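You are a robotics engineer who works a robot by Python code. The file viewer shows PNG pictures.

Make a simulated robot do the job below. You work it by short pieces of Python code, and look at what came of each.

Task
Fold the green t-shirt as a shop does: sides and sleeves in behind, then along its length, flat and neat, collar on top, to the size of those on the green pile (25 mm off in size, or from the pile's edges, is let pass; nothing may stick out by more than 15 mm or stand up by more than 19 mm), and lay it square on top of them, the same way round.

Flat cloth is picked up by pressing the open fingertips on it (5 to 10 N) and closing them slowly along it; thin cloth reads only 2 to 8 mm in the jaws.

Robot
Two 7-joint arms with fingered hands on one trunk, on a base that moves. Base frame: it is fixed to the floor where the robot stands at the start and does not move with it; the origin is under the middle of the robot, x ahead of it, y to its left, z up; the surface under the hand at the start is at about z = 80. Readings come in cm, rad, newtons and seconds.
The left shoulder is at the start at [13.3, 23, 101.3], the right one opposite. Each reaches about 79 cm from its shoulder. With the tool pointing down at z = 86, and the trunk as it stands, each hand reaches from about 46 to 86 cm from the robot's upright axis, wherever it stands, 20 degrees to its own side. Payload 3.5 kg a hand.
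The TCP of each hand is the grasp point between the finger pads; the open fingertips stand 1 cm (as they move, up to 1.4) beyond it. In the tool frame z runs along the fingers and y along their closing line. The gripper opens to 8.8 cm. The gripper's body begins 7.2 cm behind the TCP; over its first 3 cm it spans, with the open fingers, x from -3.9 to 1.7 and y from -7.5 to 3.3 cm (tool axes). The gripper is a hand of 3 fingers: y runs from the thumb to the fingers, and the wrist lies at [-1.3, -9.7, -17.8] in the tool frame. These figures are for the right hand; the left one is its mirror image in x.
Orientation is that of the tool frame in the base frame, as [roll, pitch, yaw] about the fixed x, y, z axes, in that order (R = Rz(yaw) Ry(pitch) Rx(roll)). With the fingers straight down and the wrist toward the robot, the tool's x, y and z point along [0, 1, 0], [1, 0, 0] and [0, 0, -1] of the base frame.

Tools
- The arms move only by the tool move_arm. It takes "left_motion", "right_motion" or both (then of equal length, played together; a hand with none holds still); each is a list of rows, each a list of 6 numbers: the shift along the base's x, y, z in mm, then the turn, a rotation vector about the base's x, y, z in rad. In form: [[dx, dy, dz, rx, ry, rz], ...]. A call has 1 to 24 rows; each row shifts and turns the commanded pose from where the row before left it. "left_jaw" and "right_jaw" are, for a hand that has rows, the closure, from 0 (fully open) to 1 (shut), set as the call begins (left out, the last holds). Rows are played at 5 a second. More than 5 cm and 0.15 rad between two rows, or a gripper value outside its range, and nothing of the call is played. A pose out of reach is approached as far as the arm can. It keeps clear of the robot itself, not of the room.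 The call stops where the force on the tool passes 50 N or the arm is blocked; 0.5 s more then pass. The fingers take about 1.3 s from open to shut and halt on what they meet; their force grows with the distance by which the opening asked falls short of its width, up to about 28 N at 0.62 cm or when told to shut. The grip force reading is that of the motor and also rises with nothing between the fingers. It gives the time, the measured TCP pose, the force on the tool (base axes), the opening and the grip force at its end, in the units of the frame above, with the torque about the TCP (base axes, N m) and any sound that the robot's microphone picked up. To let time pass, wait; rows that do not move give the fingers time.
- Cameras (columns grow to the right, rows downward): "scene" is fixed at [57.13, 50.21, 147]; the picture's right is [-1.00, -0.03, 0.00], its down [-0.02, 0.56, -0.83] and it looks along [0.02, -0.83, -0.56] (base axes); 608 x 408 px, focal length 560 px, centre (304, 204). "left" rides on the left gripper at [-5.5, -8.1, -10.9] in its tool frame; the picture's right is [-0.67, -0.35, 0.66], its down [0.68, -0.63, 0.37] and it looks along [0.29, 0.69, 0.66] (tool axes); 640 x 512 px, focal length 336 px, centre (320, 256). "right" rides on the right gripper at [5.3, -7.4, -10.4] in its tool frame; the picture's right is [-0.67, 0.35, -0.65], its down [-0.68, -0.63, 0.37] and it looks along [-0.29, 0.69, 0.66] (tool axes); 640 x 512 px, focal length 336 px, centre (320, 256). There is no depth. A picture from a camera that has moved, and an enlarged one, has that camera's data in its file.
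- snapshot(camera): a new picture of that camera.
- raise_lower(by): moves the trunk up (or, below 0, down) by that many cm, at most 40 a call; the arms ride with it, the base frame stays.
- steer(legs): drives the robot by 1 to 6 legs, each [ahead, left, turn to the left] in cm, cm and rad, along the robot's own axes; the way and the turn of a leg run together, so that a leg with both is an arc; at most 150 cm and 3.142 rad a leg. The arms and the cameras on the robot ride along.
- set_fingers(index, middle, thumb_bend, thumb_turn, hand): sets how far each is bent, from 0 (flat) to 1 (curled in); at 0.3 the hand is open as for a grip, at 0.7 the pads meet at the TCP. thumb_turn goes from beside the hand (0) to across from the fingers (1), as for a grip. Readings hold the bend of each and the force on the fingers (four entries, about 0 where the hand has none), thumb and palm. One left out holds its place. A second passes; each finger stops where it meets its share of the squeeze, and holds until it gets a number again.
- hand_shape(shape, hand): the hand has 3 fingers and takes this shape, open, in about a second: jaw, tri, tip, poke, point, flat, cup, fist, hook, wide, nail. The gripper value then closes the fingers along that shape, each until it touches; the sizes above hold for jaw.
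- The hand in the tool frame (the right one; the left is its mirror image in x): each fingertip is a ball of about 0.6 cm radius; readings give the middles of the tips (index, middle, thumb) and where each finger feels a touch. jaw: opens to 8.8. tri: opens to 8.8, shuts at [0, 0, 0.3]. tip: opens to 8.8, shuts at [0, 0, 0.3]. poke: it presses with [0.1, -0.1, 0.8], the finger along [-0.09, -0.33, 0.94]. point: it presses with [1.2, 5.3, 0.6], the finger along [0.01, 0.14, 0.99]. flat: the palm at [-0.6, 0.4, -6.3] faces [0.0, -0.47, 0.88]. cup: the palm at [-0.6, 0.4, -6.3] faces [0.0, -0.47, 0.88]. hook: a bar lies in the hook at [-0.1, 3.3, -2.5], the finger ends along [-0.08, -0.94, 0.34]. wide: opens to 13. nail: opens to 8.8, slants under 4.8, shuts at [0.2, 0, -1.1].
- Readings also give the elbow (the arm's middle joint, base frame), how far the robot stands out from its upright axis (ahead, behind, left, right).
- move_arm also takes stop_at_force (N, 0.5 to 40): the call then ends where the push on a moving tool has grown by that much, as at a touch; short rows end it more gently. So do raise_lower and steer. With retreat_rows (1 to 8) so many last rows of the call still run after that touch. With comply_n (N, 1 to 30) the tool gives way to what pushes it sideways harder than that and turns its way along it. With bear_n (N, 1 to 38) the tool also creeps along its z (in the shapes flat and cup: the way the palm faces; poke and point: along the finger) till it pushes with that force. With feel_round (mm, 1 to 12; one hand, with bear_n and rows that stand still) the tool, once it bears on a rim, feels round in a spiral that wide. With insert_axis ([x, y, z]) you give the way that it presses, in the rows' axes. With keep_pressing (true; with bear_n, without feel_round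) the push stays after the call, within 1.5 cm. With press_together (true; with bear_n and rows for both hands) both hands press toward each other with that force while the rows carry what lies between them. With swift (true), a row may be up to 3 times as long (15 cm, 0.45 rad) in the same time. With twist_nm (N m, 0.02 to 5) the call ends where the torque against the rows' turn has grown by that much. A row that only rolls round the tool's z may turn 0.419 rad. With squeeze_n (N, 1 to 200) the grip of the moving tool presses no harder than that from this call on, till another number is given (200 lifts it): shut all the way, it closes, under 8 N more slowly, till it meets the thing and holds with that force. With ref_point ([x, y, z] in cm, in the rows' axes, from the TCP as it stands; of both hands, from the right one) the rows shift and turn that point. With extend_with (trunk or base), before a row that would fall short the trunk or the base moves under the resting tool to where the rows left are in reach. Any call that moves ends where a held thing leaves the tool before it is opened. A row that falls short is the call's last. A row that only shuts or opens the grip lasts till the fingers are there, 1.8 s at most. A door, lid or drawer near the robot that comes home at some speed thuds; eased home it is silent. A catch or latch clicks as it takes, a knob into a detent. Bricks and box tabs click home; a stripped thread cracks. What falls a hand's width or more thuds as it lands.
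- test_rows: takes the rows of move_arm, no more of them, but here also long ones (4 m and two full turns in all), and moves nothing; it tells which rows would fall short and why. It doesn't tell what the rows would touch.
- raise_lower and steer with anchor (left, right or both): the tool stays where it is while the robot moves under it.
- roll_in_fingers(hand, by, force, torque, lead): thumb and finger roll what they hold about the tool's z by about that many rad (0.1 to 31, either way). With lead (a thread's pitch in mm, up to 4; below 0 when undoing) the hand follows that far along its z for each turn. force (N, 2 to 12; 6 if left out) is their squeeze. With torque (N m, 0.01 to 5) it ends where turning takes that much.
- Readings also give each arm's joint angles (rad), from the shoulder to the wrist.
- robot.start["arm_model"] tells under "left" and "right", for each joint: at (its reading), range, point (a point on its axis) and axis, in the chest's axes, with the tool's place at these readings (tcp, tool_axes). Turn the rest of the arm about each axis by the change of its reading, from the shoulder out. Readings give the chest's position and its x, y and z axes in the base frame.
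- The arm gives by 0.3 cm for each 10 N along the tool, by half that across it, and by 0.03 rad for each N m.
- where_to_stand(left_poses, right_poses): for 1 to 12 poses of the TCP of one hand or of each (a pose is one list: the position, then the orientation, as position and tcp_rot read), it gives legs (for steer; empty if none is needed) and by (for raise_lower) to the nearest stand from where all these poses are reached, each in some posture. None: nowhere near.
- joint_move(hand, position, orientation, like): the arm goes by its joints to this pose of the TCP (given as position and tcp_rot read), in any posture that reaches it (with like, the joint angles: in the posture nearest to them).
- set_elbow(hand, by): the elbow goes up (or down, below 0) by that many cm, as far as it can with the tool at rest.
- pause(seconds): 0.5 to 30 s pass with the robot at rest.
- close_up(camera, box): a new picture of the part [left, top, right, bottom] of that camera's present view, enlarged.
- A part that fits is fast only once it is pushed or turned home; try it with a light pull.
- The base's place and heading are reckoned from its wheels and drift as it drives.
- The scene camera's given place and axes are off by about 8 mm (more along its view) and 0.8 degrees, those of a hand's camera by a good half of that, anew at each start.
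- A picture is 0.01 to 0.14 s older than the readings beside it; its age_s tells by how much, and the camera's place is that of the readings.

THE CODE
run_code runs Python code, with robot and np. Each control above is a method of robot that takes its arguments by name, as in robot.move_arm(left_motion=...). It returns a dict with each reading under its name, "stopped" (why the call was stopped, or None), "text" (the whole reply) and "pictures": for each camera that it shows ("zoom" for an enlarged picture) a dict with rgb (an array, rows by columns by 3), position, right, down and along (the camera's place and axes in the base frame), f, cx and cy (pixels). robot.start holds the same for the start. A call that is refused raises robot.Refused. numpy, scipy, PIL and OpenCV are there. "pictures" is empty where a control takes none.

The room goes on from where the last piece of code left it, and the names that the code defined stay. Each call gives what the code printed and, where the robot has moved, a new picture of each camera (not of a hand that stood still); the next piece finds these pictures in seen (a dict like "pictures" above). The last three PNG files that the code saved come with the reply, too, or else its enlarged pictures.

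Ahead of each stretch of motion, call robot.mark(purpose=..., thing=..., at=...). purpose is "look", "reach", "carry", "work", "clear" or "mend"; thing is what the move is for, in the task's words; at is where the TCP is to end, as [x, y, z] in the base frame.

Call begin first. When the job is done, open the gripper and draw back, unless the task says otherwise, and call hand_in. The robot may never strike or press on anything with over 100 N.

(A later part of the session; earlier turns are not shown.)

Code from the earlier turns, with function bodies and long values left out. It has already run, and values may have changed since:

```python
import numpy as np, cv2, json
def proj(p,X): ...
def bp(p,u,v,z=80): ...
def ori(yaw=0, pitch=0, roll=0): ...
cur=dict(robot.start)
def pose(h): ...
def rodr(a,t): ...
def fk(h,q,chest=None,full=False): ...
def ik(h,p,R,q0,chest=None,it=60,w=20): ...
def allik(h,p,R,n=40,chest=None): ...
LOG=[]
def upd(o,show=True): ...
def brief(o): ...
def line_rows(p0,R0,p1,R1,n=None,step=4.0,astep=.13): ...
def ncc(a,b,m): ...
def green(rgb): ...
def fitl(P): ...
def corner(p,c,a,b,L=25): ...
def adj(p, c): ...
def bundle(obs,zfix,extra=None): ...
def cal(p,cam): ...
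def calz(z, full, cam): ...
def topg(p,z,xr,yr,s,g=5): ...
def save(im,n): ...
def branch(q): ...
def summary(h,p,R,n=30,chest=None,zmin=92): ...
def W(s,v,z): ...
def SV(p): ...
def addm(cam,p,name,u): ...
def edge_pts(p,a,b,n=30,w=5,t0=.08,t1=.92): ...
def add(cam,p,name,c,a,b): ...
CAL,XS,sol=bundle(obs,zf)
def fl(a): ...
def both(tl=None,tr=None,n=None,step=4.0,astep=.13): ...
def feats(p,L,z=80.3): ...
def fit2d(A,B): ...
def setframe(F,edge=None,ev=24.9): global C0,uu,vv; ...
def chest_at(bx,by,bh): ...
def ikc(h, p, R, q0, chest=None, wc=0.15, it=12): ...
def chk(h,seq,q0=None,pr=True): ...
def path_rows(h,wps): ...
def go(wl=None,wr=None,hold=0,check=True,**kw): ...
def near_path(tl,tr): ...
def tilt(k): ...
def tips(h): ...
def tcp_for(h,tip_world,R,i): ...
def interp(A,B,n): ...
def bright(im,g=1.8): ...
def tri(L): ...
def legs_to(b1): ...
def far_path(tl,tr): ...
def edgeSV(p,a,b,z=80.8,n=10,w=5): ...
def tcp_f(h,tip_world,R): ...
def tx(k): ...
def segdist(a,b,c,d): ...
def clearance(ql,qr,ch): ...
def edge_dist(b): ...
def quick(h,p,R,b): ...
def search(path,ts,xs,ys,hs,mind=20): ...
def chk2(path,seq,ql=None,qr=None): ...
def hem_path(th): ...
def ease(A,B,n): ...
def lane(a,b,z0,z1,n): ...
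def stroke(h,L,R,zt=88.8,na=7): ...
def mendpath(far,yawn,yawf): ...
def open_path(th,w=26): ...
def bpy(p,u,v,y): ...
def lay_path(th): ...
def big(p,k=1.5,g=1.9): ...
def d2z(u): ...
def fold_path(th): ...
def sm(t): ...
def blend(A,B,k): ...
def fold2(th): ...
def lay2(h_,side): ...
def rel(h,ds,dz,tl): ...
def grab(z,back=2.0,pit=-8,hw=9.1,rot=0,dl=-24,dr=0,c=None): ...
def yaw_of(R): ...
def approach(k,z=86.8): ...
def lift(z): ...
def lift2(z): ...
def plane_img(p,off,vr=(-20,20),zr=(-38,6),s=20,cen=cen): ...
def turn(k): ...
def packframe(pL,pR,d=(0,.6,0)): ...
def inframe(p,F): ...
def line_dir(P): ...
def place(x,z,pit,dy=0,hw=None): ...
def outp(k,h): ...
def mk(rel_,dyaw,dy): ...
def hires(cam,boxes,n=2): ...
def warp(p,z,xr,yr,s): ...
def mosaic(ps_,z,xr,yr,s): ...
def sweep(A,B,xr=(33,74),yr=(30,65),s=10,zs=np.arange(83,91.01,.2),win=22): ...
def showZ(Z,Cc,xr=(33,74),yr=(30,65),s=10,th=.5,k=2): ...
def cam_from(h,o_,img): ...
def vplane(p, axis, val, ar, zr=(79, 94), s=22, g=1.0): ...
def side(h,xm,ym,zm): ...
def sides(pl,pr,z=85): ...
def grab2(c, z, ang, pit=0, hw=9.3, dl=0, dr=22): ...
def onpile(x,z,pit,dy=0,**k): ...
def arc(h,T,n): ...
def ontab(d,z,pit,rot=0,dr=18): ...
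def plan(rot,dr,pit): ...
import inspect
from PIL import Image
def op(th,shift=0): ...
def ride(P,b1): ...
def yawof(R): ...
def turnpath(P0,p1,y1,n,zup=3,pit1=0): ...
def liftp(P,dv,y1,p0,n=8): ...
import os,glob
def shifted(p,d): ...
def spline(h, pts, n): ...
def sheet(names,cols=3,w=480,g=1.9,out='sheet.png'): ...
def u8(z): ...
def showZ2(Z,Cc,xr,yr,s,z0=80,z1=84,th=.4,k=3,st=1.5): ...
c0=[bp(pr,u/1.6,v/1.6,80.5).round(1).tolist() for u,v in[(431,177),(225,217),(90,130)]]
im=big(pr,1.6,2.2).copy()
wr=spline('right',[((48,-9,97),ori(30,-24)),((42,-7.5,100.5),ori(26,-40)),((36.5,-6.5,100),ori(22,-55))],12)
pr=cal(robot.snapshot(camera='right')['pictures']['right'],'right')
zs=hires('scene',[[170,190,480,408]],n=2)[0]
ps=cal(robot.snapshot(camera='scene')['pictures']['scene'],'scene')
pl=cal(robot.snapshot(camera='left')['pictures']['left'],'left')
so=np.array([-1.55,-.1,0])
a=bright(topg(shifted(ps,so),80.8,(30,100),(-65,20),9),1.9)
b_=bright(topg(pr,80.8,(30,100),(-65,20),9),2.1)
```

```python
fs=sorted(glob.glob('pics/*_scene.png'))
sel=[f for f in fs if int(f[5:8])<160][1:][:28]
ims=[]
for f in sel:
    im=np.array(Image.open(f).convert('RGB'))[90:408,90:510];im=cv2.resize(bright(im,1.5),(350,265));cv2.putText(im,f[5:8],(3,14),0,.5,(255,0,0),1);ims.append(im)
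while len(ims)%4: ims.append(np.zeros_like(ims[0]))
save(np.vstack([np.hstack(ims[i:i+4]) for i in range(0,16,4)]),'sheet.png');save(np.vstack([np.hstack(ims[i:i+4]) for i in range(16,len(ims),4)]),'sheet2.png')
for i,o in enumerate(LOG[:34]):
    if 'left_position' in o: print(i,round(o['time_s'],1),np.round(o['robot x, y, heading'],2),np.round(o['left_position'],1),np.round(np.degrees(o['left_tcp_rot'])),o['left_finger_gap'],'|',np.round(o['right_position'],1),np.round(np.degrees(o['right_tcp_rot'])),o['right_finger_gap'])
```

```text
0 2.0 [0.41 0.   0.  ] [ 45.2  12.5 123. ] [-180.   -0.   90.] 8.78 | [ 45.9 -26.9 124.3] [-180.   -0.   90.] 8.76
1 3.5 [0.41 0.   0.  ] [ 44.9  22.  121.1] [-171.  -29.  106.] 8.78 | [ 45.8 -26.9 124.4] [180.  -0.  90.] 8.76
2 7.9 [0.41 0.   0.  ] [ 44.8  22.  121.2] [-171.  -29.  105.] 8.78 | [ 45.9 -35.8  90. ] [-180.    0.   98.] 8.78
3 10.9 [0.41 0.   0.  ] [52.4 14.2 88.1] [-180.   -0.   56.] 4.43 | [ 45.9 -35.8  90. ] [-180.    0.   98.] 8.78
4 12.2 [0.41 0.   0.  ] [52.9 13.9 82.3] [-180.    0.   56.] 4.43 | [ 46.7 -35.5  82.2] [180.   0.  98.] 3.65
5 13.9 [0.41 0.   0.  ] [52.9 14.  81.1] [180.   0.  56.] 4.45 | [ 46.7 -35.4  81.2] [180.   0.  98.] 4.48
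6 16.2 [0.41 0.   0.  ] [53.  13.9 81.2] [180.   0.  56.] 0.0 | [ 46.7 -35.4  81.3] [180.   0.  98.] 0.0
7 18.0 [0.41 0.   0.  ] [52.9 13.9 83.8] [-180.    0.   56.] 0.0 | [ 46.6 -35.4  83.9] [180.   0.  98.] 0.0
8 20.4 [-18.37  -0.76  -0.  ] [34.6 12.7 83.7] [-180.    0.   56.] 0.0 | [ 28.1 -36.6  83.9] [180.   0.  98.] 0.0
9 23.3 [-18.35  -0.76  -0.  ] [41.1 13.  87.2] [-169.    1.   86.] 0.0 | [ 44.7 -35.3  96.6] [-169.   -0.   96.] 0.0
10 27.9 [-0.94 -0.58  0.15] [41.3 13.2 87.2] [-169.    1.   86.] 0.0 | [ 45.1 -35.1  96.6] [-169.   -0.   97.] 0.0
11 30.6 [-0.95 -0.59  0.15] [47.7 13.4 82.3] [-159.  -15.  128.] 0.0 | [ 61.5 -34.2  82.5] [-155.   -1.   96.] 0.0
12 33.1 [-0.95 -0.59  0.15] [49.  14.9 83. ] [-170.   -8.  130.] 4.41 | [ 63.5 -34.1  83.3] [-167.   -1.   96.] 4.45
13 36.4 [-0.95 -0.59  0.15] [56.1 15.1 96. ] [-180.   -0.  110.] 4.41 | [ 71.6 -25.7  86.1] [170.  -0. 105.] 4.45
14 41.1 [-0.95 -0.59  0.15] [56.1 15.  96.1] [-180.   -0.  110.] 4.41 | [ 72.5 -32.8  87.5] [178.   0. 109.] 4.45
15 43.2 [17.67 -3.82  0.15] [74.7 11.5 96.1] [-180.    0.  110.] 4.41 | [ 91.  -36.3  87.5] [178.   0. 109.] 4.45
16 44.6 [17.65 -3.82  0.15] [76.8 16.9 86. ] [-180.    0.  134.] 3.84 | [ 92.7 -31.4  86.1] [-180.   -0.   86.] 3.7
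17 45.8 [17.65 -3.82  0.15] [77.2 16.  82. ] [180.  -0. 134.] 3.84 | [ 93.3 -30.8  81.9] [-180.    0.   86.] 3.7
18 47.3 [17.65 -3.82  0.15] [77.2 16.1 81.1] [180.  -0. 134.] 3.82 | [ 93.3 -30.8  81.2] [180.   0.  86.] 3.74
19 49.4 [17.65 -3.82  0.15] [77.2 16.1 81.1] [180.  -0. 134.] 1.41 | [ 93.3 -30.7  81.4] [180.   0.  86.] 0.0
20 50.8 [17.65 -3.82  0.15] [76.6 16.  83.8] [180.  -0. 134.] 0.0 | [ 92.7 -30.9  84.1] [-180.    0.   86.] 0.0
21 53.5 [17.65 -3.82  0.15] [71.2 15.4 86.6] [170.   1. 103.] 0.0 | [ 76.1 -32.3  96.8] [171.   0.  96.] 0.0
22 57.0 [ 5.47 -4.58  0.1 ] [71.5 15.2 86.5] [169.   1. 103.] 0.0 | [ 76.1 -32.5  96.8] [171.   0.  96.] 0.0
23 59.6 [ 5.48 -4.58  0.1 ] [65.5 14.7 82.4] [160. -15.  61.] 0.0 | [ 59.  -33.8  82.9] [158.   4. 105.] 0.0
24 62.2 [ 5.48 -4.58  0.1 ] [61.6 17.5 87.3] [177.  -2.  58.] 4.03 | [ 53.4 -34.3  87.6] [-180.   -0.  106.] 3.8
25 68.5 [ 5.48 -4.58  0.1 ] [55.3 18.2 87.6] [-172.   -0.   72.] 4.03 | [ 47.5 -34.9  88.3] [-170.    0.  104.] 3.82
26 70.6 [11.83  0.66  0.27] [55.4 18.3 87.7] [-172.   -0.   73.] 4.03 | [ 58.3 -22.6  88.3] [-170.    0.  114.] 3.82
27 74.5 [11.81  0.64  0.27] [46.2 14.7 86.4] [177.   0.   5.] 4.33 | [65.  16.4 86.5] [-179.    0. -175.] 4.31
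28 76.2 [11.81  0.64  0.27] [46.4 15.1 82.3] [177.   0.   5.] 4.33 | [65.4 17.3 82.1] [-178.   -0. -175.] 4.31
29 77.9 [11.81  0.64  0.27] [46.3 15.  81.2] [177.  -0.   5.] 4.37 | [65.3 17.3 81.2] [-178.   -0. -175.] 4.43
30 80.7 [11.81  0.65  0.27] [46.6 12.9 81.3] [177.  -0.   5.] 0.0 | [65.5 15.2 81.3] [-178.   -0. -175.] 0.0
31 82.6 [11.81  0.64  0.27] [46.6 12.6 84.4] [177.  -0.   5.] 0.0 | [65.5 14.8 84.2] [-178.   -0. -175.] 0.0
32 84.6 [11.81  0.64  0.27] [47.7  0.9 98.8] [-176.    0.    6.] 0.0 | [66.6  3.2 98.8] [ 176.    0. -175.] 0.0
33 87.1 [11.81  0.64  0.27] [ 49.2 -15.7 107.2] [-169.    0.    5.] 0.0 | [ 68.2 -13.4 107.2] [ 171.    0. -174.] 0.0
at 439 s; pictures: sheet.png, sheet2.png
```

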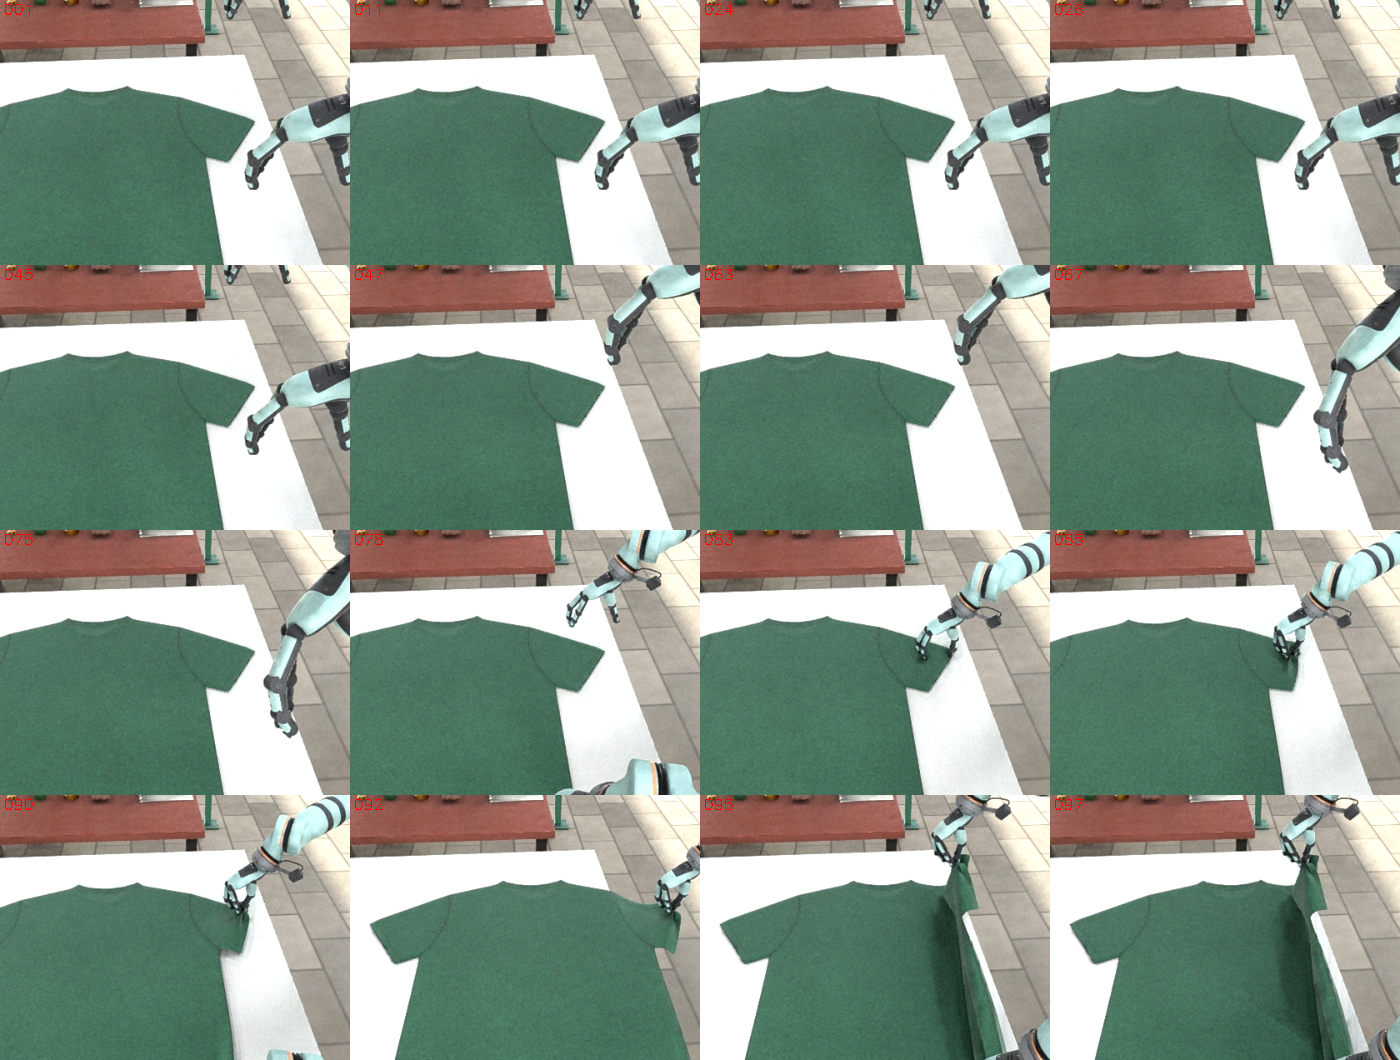

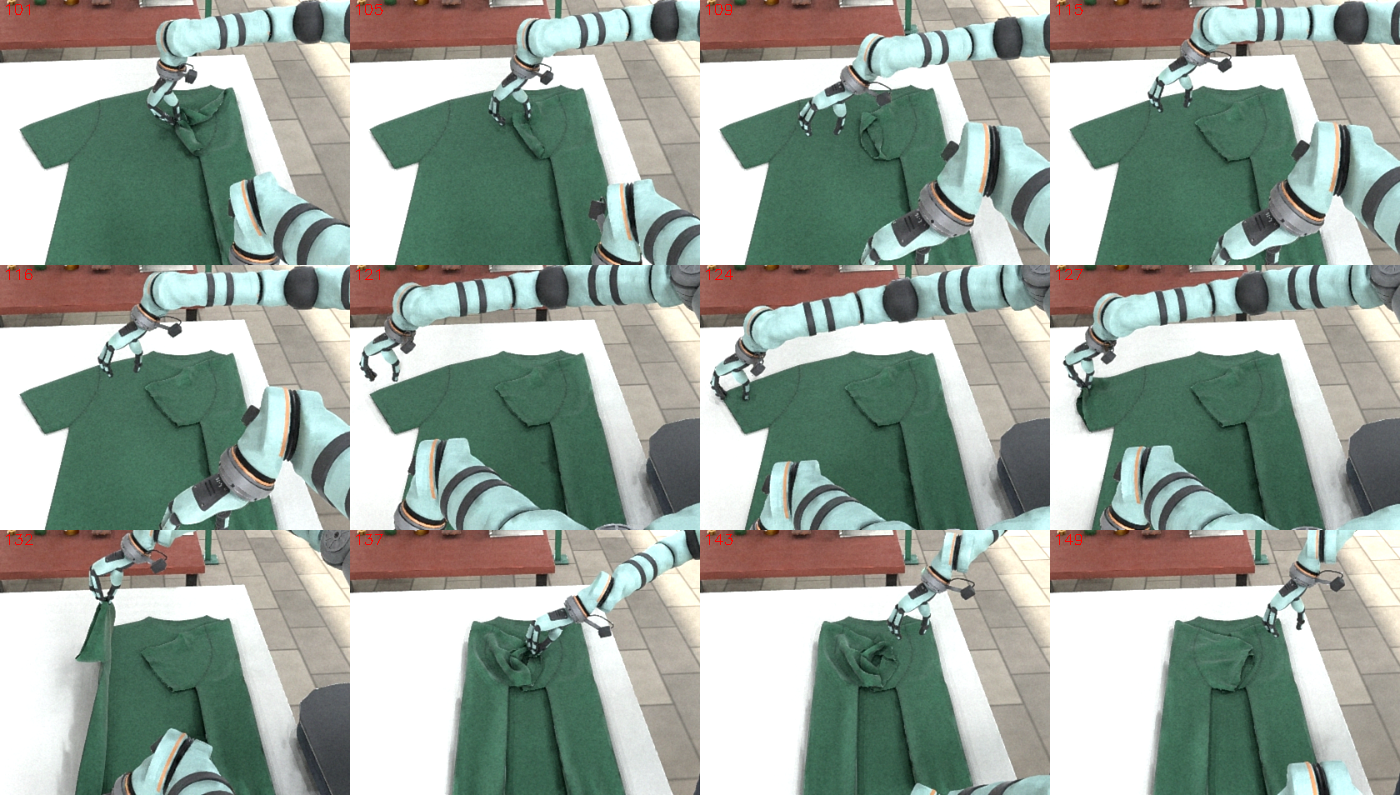

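```python
robot.mark(purpose='mend',thing='green t-shirt near sleeve: lay it down open',at=[40.5,-7,82.3])
wr=spline('right',[((41,-7,95.5),ori(24,-46)),((43.5,-7.3,89),ori(25,-40)),((42.8,-7.3,84.6),ori(25,-38)),((40.3,-7.3,82.3),ori(25,-38))],12)
o=go(None,wr)
PR=pose('right');wr=[PR]*3+spline('right',[((40.3,-7.6,85),ori(25,-36)),((44,-11,92),ori(28,-25))],6)
o=go(None,wr,right_jaw=.58)
pr=cal(robot.snapshot(camera='right')['pictures']['right'],'right');save(big(pr,1.6,2.2),'r.png')
zs=hires('scene',[[235,165,355,235]],n=4)[0];save(big(u8(zs),1.8,2.3),'zs.png')
```

```text
t 441.5 stopped None base [10.98, -11.44, 0.014]
  left [89.69, -4.0, 91.24] [2.618, -0.005, 1.01] F [1.0, -1.6, -1.5] gap 0.0 grip 15.8 q [1.344, 0.218, -0.201, 0.459, 1.279, -0.62, -0.592]
  right [40.34, -7.27, 82.27] [-2.477, 0.003, 2.011] F [1.6, -0.4, -0.9] gap 0.0 grip 15.5 q [1.866, 0.354, -1.815, 1.895, 1.885, -1.204, 1.799]
t 444.8 stopped None base [10.98, -11.44, 0.014]
  left [89.69, -4.07, 91.23] [2.62, -0.005, 1.01] F [1.0, -2.0, -1.5] gap 0.0 grip 15.7 q [1.344, 0.218, -0.201, 0.457, 1.281, -0.62, -0.593]
  right [43.94, -11.1, 91.99] [-2.71, -0.003, 2.056] F [0.1, -1.0, -1.3] gap 3.69 grip 0.1 q [2.058, 0.66, -1.744, 2.175, 1.812, -1.218, 1.827]
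at 445 s; pictures: scene, right, r.png, zs.png
```

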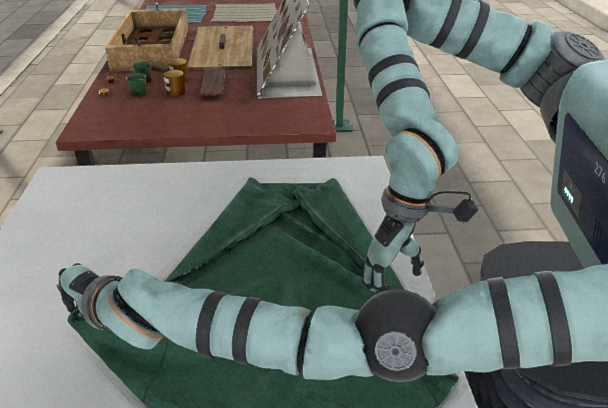

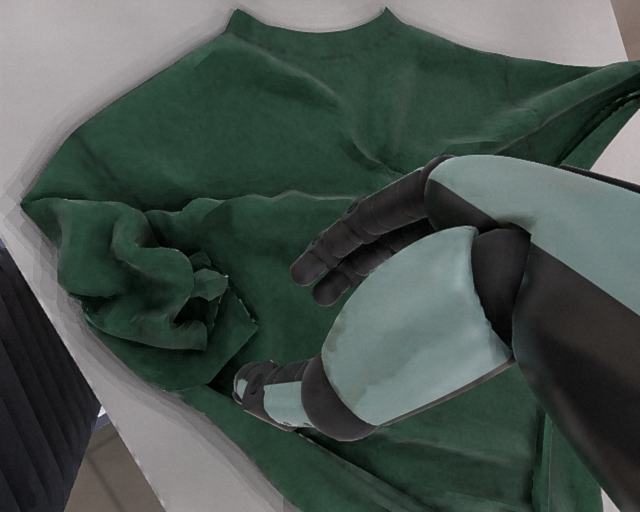

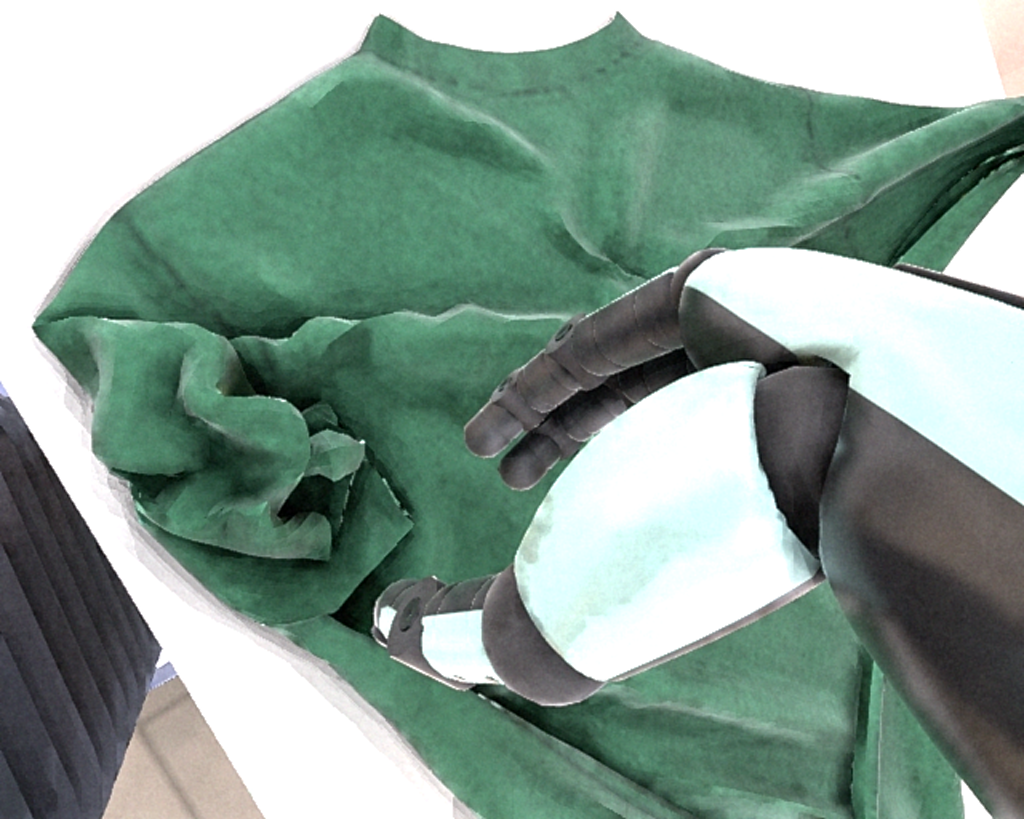

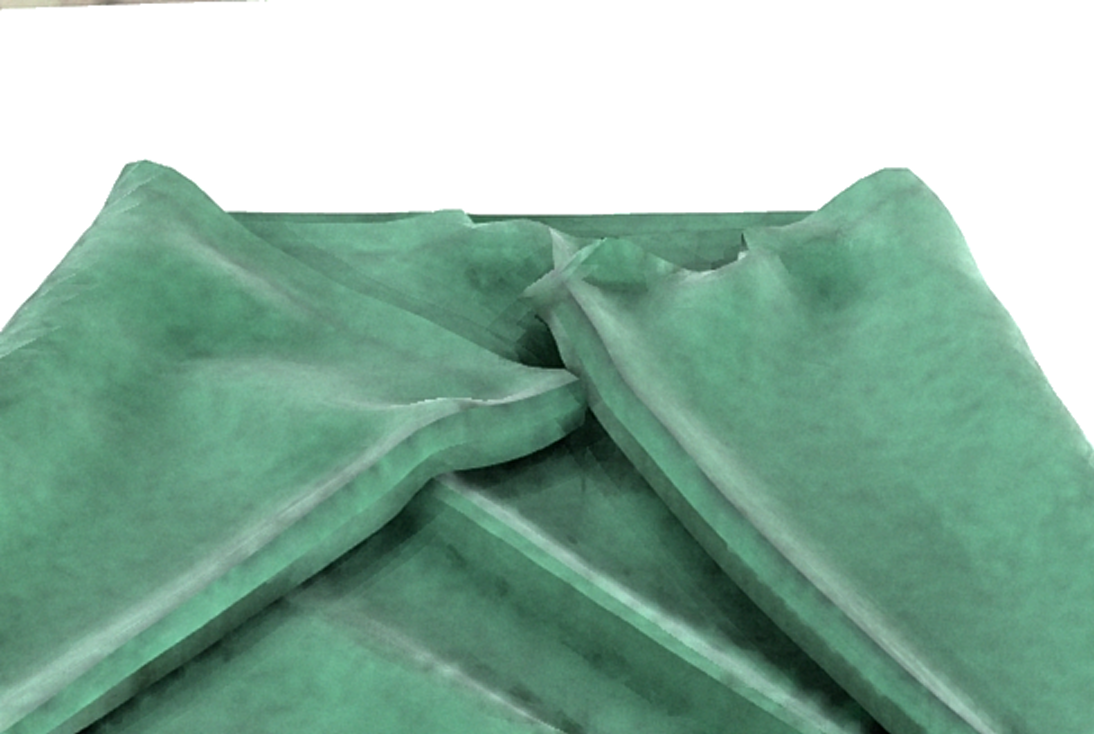

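```python
prC=pr
print('collar',[bp(pr,u/1.6,v/1.6,80.5).round(1).tolist() for u,v in[(380,15),(618,12),(125,207),(35,325)]])
robot.mark(purpose='reach',thing='green t-shirt far side, hem corner',at=[62.8,-47.3,82.2])
o=upd(robot.steer(legs=legs_to((13.5,-28,.1)),anchor='left'));b=cur['robot x, y, heading'];print([l for l in o['text'].split('\n') if 'short' in l],edge_dist(b))
TR=(np.array([62.6,-47.5,87.]),ori(92,0))
wr=spline('right',[((57,-39,92),ori(65,-10)),TR],11)
o=go(None,wr,right_jaw=.6)
zr=hires('right',[[130,230,400,470]],n=3)[0];save(big(u8(zr),1.6,2.4),'zr.png')
zs=hires('scene',[[255,135,335,215]],n=3)[0];save(big(u8(zs),1.6,2.3),'zs.png')
```

```text
collar [[51.4, 9.3, 80.5], [65.9, 9.5, 80.5], [39.1, 2.3, 80.5], [35.3, -1.2, 80.5]]
t 448.8 stopped None base [13.23, -28.41, 0.113]
  left [89.41, -3.55, 91.21] [2.613, 0.003, 1.023] F [1.1, -2.3, -1.0] gap 0.0 grip 15.8 q [1.3, 0.365, -0.024, 0.426, 1.55, -0.881, -0.876]
  right [46.23, -24.7, 92.02] [-2.709, 0.0, 2.152] F [1.1, 0.3, -0.8] gap 3.69 grip 0.0 q [2.058, 0.658, -1.742, 2.173, 1.815, -1.22, 1.826]
[] 24.74188
t 451.6 stopped None base [13.23, -28.4, 0.113]
  left [89.44, -3.68, 91.23] [2.615, 0.002, 1.022] F [1.8, -1.5, -1.6] gap 0.0 grip 16.3 q [1.3, 0.365, -0.024, 0.426, 1.55, -0.88, -0.876]
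  right [62.62, -47.64, 86.96] [3.133, -0.005, -3.103] F [1.6, 0.2, -0.9] gap 3.4 grip 0.1 q [1.316, 1.382, -1.419, 1.772, 2.477, -0.981, -0.902]
at 452 s; pictures: scene, right, left, zr.png, zs.png
```

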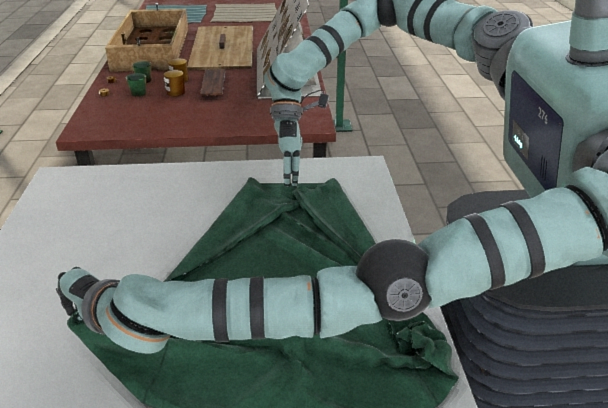

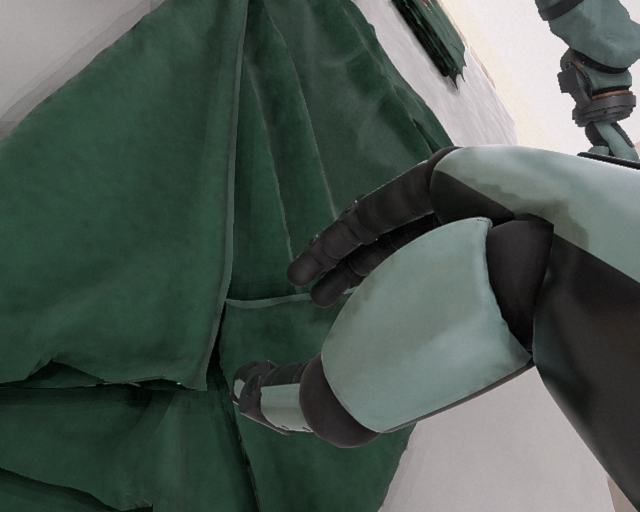

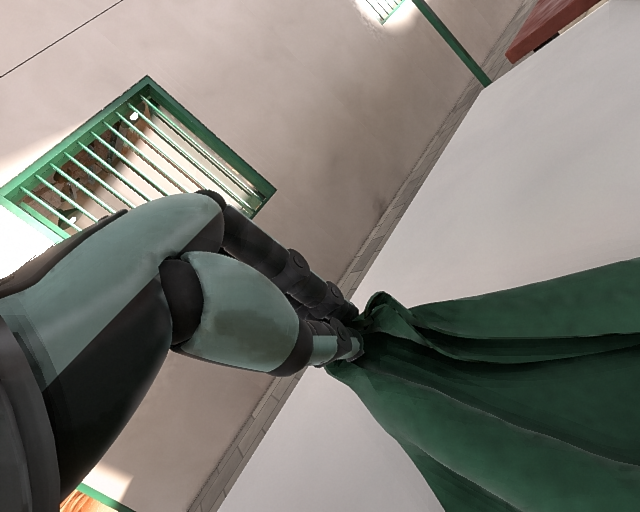

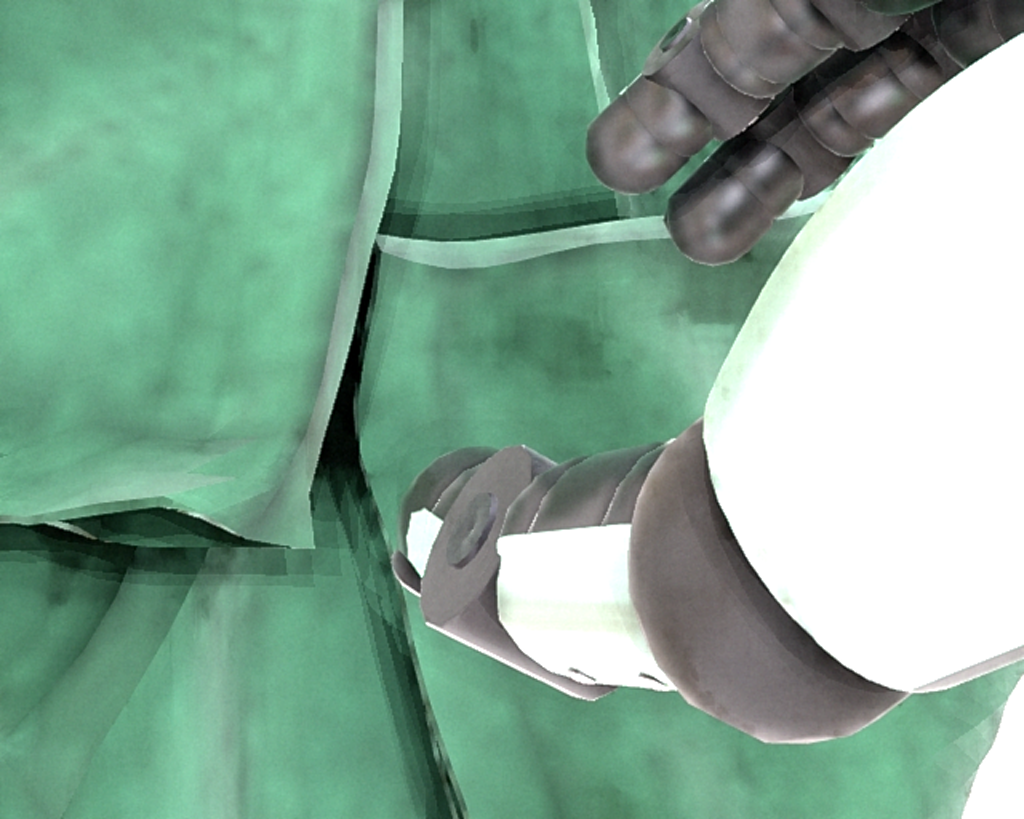

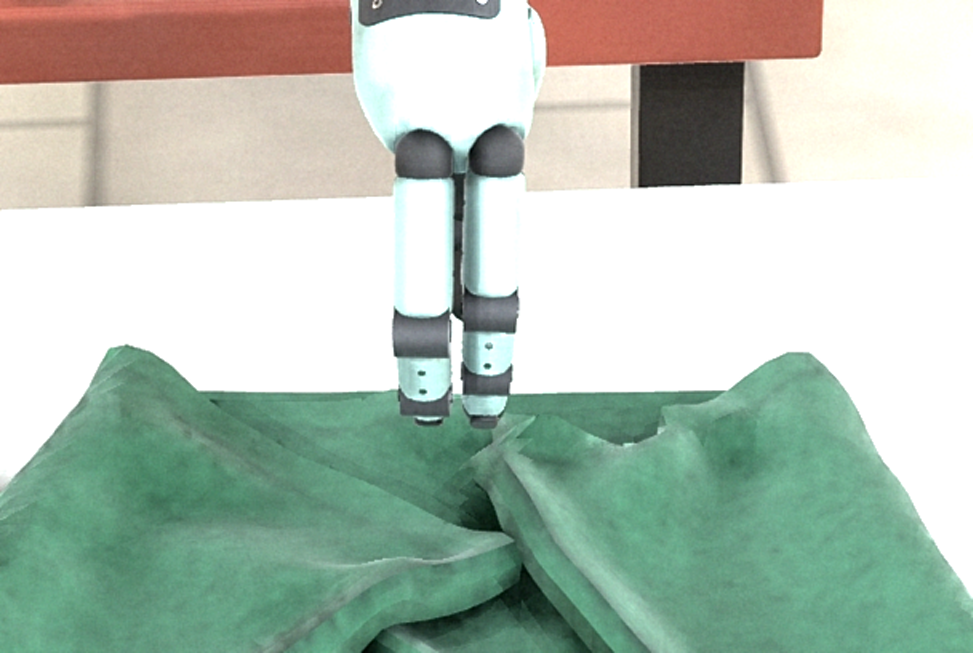

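```python
t=tips('right');so=np.mean([t[0]-bp(zs,485/1.6,405/1.6,t[0][2]),t[1]-bp(zs,428/1.6,403/1.6,t[1][2])],0);print(so,t.round(2))
print([proj(zr,x)[0]*1.6 for x in t])
zq=shifted(zs,so)
for k,(a,b_) in dict(farC=((376,238),(515,540)),nearC=((313,547),(495,420)),bump=((165,500),(570,418))).items():
    X,e=tri([(zr,np.array(a)/1.6),(zq,np.array(b_)/1.6)]);print(k,X.round(1),e)
for z in (81,82):print([bp(zr,u/1.6,v/1.6,z).round(1).tolist() for u,v in[(376,238),(460,245),(560,228),(660,215),(355,400),(400,590),(465,815),(625,215)]])
```

```text
[-4.17254102e-01 -4.71451323e-01 -7.10542736e-15] [[ 61.98 -45.38  86.62]
 [ 63.48 -45.21  86.67]
 [ 62.81 -50.1   86.57]]
[array([664.4655056 , 190.10447419]), array([752.94557887, 262.53371306]), array([521.66372916, 593.31934541])]
farC [ 60.9 -45.8  82.2] [0.44, 0.44]
nearC [ 62.  -49.8  83.3] [0.06, 0.06]
bump [ 60.2 -50.3  83.1] [0.12, 0.12]
[[60.7, -45.1, 81.0], [61.8, -44.2, 81.0], [63.0, -42.6, 81.0], [64.5, -40.8, 81.0], [61.9, -47.2, 81.0], [64.0, -48.8, 81.0], [66.4, -50.5, 81.0], [63.9, -41.4, 81.0]]
[[60.5, -45.7, 82.0], [61.5, -44.9, 82.0], [62.7, -43.4, 82.0], [64.1, -41.7, 82.0], [61.6, -47.7, 82.0], [63.6, -49.2, 82.0], [65.8, -50.7, 82.0], [63.5, -42.2, 82.0]]
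at 452 s; pictures: none, as the robot has not moved
```

```python
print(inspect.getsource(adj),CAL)
def fixr(p):
    q=dict(p);q['position']=np.array(p['position'])+.38*np.array(p['right'])+.48*np.array(p['down']);return q
zr2=fixr(zr);print([(proj(zr2,x)[0]*1.6).round() for x in t])
for k,(a,b_) in dict(farC=((376,238),(515,540)),farC2=((376,238),(520,575)),nearC=((313,547),(495,420)),nearC2=((313,547),(462,467)),bump=((165,500),(570,418))).items():
    X,e=tri([(zr2,np.array(a)/1.6),(zq,np.array(b_)/1.6)]);print(k,X.round(1),e)
for z in (81,82):print([bp(zr2,u/1.6,v/1.6,z).round(1).tolist() for u,v in[(376,238),(460,245),(560,228),(660,215),(355,400),(400,590),(465,815),(625,215)]])
for z in (81,82):print([bp(zq,u/1.6,v/1.6,z).round(1).tolist() for u,v in[(515,540),(520,575),(450,612),(380,632),(450,520),(350,465)]])
```

```text
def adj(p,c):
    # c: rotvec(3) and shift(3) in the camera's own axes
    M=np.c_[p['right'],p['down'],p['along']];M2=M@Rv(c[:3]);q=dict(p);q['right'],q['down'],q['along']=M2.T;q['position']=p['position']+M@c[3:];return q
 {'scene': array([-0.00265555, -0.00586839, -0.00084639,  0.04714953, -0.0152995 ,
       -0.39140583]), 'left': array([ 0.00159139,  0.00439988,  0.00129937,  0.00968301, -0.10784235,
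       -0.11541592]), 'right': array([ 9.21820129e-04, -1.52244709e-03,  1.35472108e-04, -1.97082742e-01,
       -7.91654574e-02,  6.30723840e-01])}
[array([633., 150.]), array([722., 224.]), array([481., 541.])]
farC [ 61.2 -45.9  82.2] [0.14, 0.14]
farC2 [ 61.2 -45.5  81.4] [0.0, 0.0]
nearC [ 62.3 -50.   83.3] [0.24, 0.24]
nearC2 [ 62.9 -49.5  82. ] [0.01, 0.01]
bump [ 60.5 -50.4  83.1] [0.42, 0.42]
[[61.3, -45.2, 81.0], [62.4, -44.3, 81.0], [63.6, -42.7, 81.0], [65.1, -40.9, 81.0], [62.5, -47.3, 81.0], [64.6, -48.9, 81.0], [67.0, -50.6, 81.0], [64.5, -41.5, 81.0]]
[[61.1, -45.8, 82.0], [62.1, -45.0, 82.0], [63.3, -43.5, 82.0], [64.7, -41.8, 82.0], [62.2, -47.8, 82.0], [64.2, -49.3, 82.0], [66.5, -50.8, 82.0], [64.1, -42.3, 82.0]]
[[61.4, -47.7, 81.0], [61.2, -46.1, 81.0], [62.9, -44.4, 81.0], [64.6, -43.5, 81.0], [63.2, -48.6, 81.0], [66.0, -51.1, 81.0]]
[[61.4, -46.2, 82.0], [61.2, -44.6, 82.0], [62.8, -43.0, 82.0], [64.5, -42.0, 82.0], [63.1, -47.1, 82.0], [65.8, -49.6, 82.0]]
at 452 s; pictures: none, as the robot has not moved
```

```python
CALr=lambda p: fixr(cal(p,'right'))
T=(np.array([63.3,-44.7,81.95]),ori(122,1));d=np.array([np.cos(np.radians(122)),np.sin(np.radians(122))])
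o=go(None,ease(pose('right'),T,6),right_jaw=.63);print(tips('right').round(2))
PR=pose('right')
wr=[(PR[0]+np.r_[-d*.7*min(1,k/7),-.2*min(1,k/7)],PR[1]) for k in range(1,10)]
o=go(None,wr,right_jaw=1,squeeze_n=7.5,check=False)
robot.mark(purpose='mend',thing='green t-shirt: spread the far side flat',at=[90,-56,85])
PR=pose('right');wr=[PR]+interp(PR,(PR[0]+np.array([1.0,-.5,3.4]),ori(112,0)),3)
o=go(None,wr,right_jaw=1,squeeze_n=16);print(cur['right_fingertips'])
save(big(robot.snapshot(camera='right')['pictures']['right'],1.6,2.2),'r.png')
zs=hires('scene',[[235,150,345,235]],n=3)[0];save(big(u8(zs),1.6,2.3),'zs.png')
```

```text
t 453.2 stopped None base [13.23, -28.4, 0.113]
  left [89.49, -3.66, 91.18] [2.615, 0.002, 1.022] F [1.5, -1.6, -1.5] gap 0.0 grip 16.4 q [1.306, 0.363, -0.023, 0.412, 1.553, -0.878, -0.888]
  right [63.33, -44.67, 81.96] [3.129, 0.005, -2.583] F [1.7, 1.2, -1.4] gap 3.15 grip 0.1 q [1.288, 1.093, -1.403, 1.466, 2.615, -1.36, -1.262]
[[ 61.76 -43.05  81.57]
 [ 62.95 -42.26  81.68]
 [ 64.59 -46.58  81.64]]
t 455.5 stopped None base [13.23, -28.4, 0.113]
  left [89.45, -3.66, 91.2] [2.615, 0.002, 1.022] F [1.7, -1.6, -1.5] gap 0.0 grip 16.0 q [1.306, 0.363, -0.021, 0.412, 1.553, -0.878, -0.888]
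  right [63.62, -45.22, 81.77] [3.131, 0.007, -2.587] F [1.1, 1.7, -1.4] gap 0.0 grip 7.4 q [1.281, 1.093, -1.4, 1.447, 2.62, -1.37, -1.272]
t 456.8 stopped None base [13.23, -28.4, 0.113]
  left [89.45, -3.66, 91.2] [2.615, 0.002, 1.022] F [1.8, -1.4, -1.4] gap 0.0 grip 15.7 q [1.306, 0.363, -0.021, 0.412, 1.553, -0.878, -0.888]
  right [64.63, -45.76, 85.18] [3.138, 0.002, -2.754] F [1.0, 1.3, -2.5] gap 0.0 grip 16.1 q [1.321, 1.175, -1.382, 1.513, 2.615, -1.302, -1.133]
[[0.61, 0.06, 0.31], [-0.75, 0.39, 0.41], [-0.09, -0.6, 0.44]]
at 458 s; pictures: scene, right, r.png, zs.png
```

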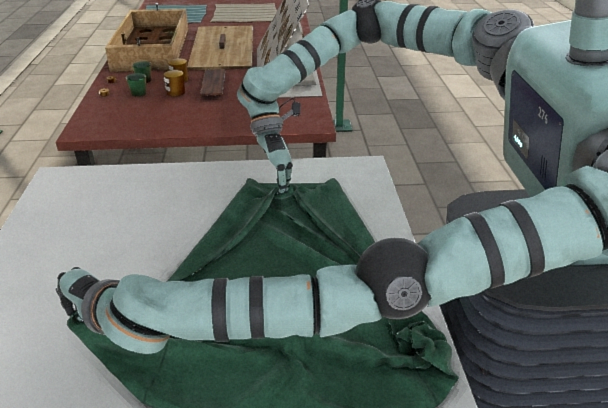

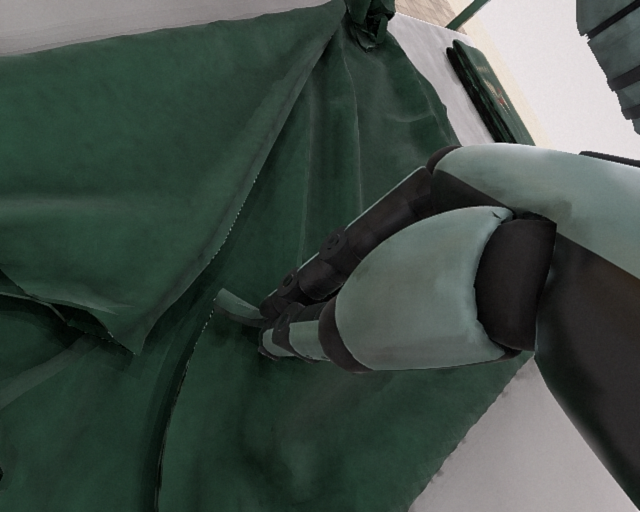

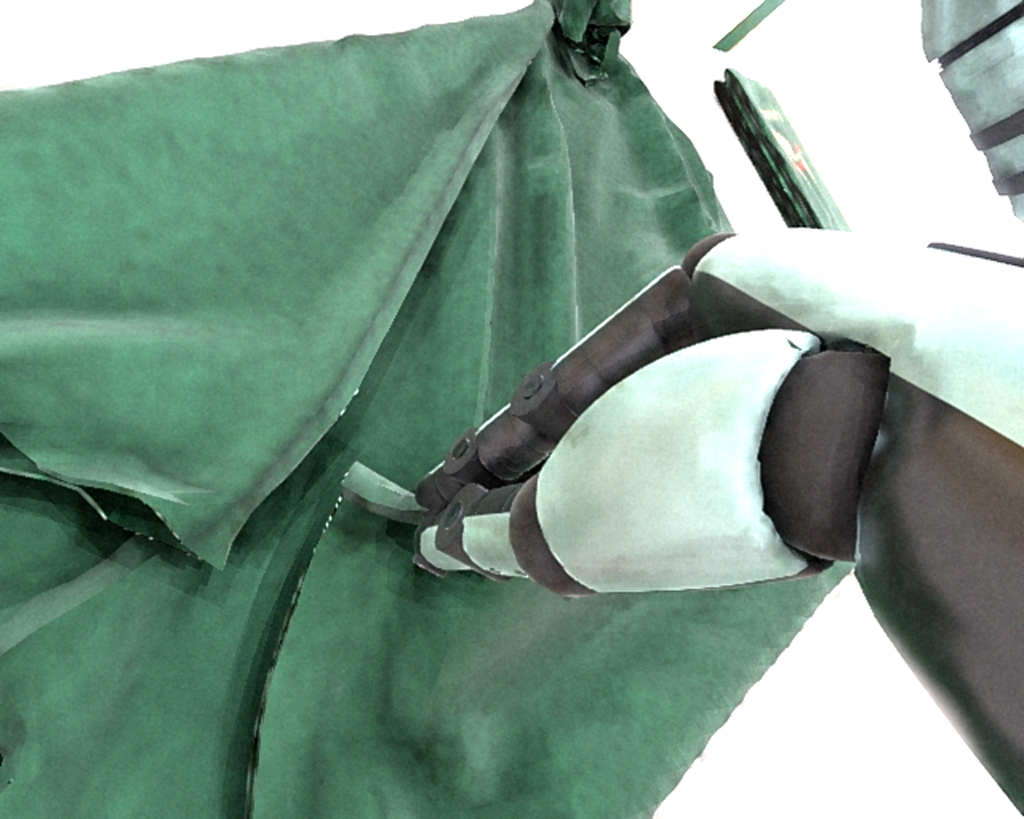

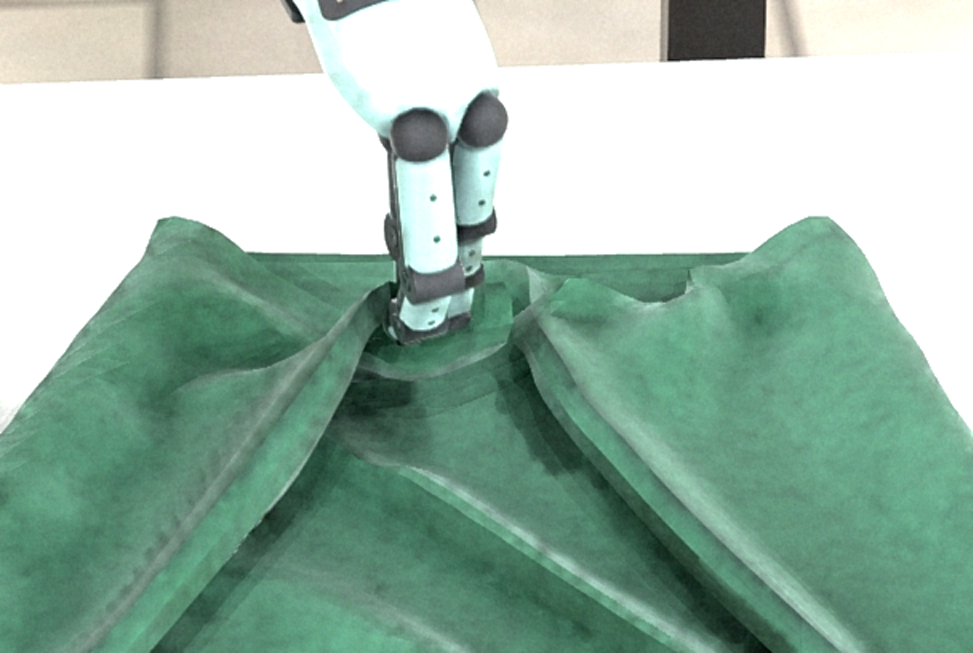

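```python
for L,pt in [((93.3,-3,86),45),((92.5,-3,87),42),((94,-3,87),52)]:
    wr=spline('right',[((70,-49,90),ori(88,3)),((79,-53,90),ori(62,12)),((85,-55.5,86.5),ori(45,20)),((88.5,-56.3,84),ori(40,24))],15)
    wl=[pose('left')]*6+spline('left',[(L,ori(-12,pt))],9)
    t=robot.test_rows(left_motion=path_rows('left',wl),right_motion=path_rows('right',wr))['text'];print(L,t[:300])
    chk2(None,[(dict(left=wl[i],right=wr[i]),b) for i in(4,9,14)])
```

```text
(93.3, -3, 86) left hand would fall short: row 12, 13, 14, 15 (row 12: the arm is stretched; short by 0.5 cm and 0.017 rad; the last pose is in reach with the trunk moved by -10.0 cm; with extend_with the robot looks for a place from which the rows are in reach)
left fingertips at the last pose, as now bent (base 
 [ 13.23 -28.41   0.11] L err 0.0 m 0.16 [ 1.4  0.3  0.5  0.2  1.1 -0.9 -1.1] ez 107 | R err 0.0 m 0.43 [ 1.1  1.2 -0.9  1.4  2.4 -1.3 -0.7] ez 108 | clear 49
 [ 13.23 -28.41   0.11] L err 0.2 m 0.16 [ 1.4  0.2  0.7  0.2  1.1 -0.7 -1.3] ez 105 | R err 0.0 m 0.64 [ 1.   1.  -0.6  1.1  2.2 -1.2 -0.7] ez 104 | clear 51
 [ 13.23 -28.41   0.11] L err 1.5 m 0.16 [ 1.3  0.1  1.3  0.2  1.1 -0.5 -1.9] ez 102 | R err 0.0 m 0.43 [ 1.1  0.7 -0.3  0.5  2.  -1.  -1. ] ez 102 | clear 53
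(92.5, -3, 87) every row is in reach
left fingertips at the last pose, as now bent (base frame): [[92.4, -3.7, 86.9], [93.0, -2.6, 86.9], [91.9, -3.0, 86.2]]
right fingertips at the last pose, as now bent (base frame): [[88.3, -55.7, 83.7], [89.3, -56.5, 83.8], [88.2, -56.6, 83.4]]
 [ 13.23 -28.41   0.11] L err 0.0 m 0.16 [ 1.4  0.3  0.5  0.2  1.1 -0.9 -1.1] ez 107 | R err 0.0 m 0.43 [ 1.1  1.2 -0.9  1.4  2.4 -1.3 -0.7] ez 108 | clear 49
 [ 13.23 -28.41   0.11] L err 0.0 m 0.31 [ 1.3  0.2  0.5  0.3  1.2 -0.7 -1.1] ez 103 | R err 0.0 m 0.64 [ 1.   1.  -0.6  1.1  2.2 -1.2 -0.7] ez 104 | clear 51
 [ 13.23 -28.41   0.11] L err 0.4 m 0.16 [ 1.3  0.2  1.   0.2  1.1 -0.4 -1.7] ez 103 | R err 0.0 m 0.43 [ 1.1  0.7 -0.3  0.5  2.  -1.  -1. ] ez 102 | clear 53
(94, -3, 87) left hand would fall short: row 12, 13, 14, 15 (row 12: the arm is stretched; short by 0.6 cm and 0.035 rad; the last pose is in reach with the trunk moved by -10.0 cm; with extend_with the robot looks for a place from which the rows are in reach)
left fingertips at the last pose, as now bent (base 
 [ 13.23 -28.41   0.11] L err 0.0 m 0.16 [ 1.4  0.3  0.5  0.2  1.1 -0.9 -1.1] ez 107 | R err 0.0 m 0.43 [ 1.1  1.2 -0.9  1.4  2.4 -1.3 -0.7] ez 108 | clear 49
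 [ 13.23 -28.41   0.11] L err 0.2 m 0.16 [ 1.4  0.2  0.9  0.2  1.1 -0.7 -1.4] ez 105 | R err 0.0 m 0.64 [ 1.   1.  -0.6  1.1  2.2 -1.2 -0.7] ez 104 | clear 51
 [ 13.23 -28.41   0.11] L err 2.6 m 0.03 [ 1.4  0.2  1.   0.1  1.7 -0.5 -2.3] ez 104 | R err 0.0 m 0.43 [ 1.1  0.7 -0.3  0.5  2.  -1.  -1. ] ez 102 | clear 53
at 461 s; pictures: scene
```

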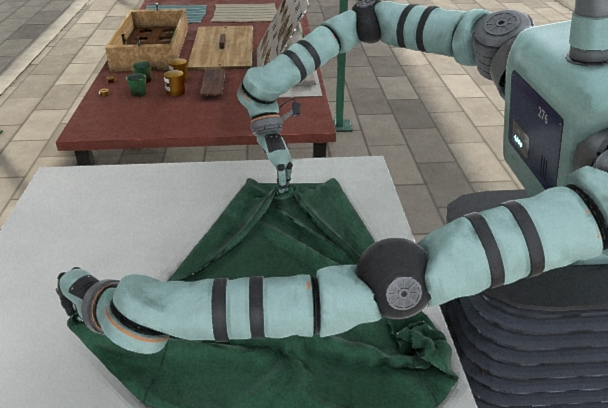

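```python
wr=spline('right',[((70,-49,90),ori(88,3)),((79,-53,90),ori(62,12)),((85,-55.5,86.5),ori(45,20)),((88.3,-56.3,84),ori(40,24))],15)
wl=[pose('left')]*6+spline('left',[((92.2,-3.2,87),ori(-14,41))],9)
o=go(wl,wr)
ps=cal(robot.snapshot(camera='scene')['pictures']['scene'],'scene')
save(bright(topg(shifted(ps,so),80.6,(30,100),(-68,8),13),1.9),'top.png')
```

```text
t 467.7 stopped None base [13.23, -28.4, 0.113]
  left [92.35, -3.19, 86.94] [2.423, -0.005, 1.329] F [1.8, -2.6, -3.3] gap 0.0 grip 15.7 q [1.283, 0.241, 0.136, 0.243, 1.813, -0.387, -1.543]
  right [88.33, -56.23, 83.93] [2.73, -0.008, 2.272] F [0.0, 0.8, -1.5] gap 0.0 grip 15.6 q [1.086, 0.826, -0.737, 0.576, 2.44, -0.86, -1.047]
at 468 s; pictures: scene, right, left, top.png
```

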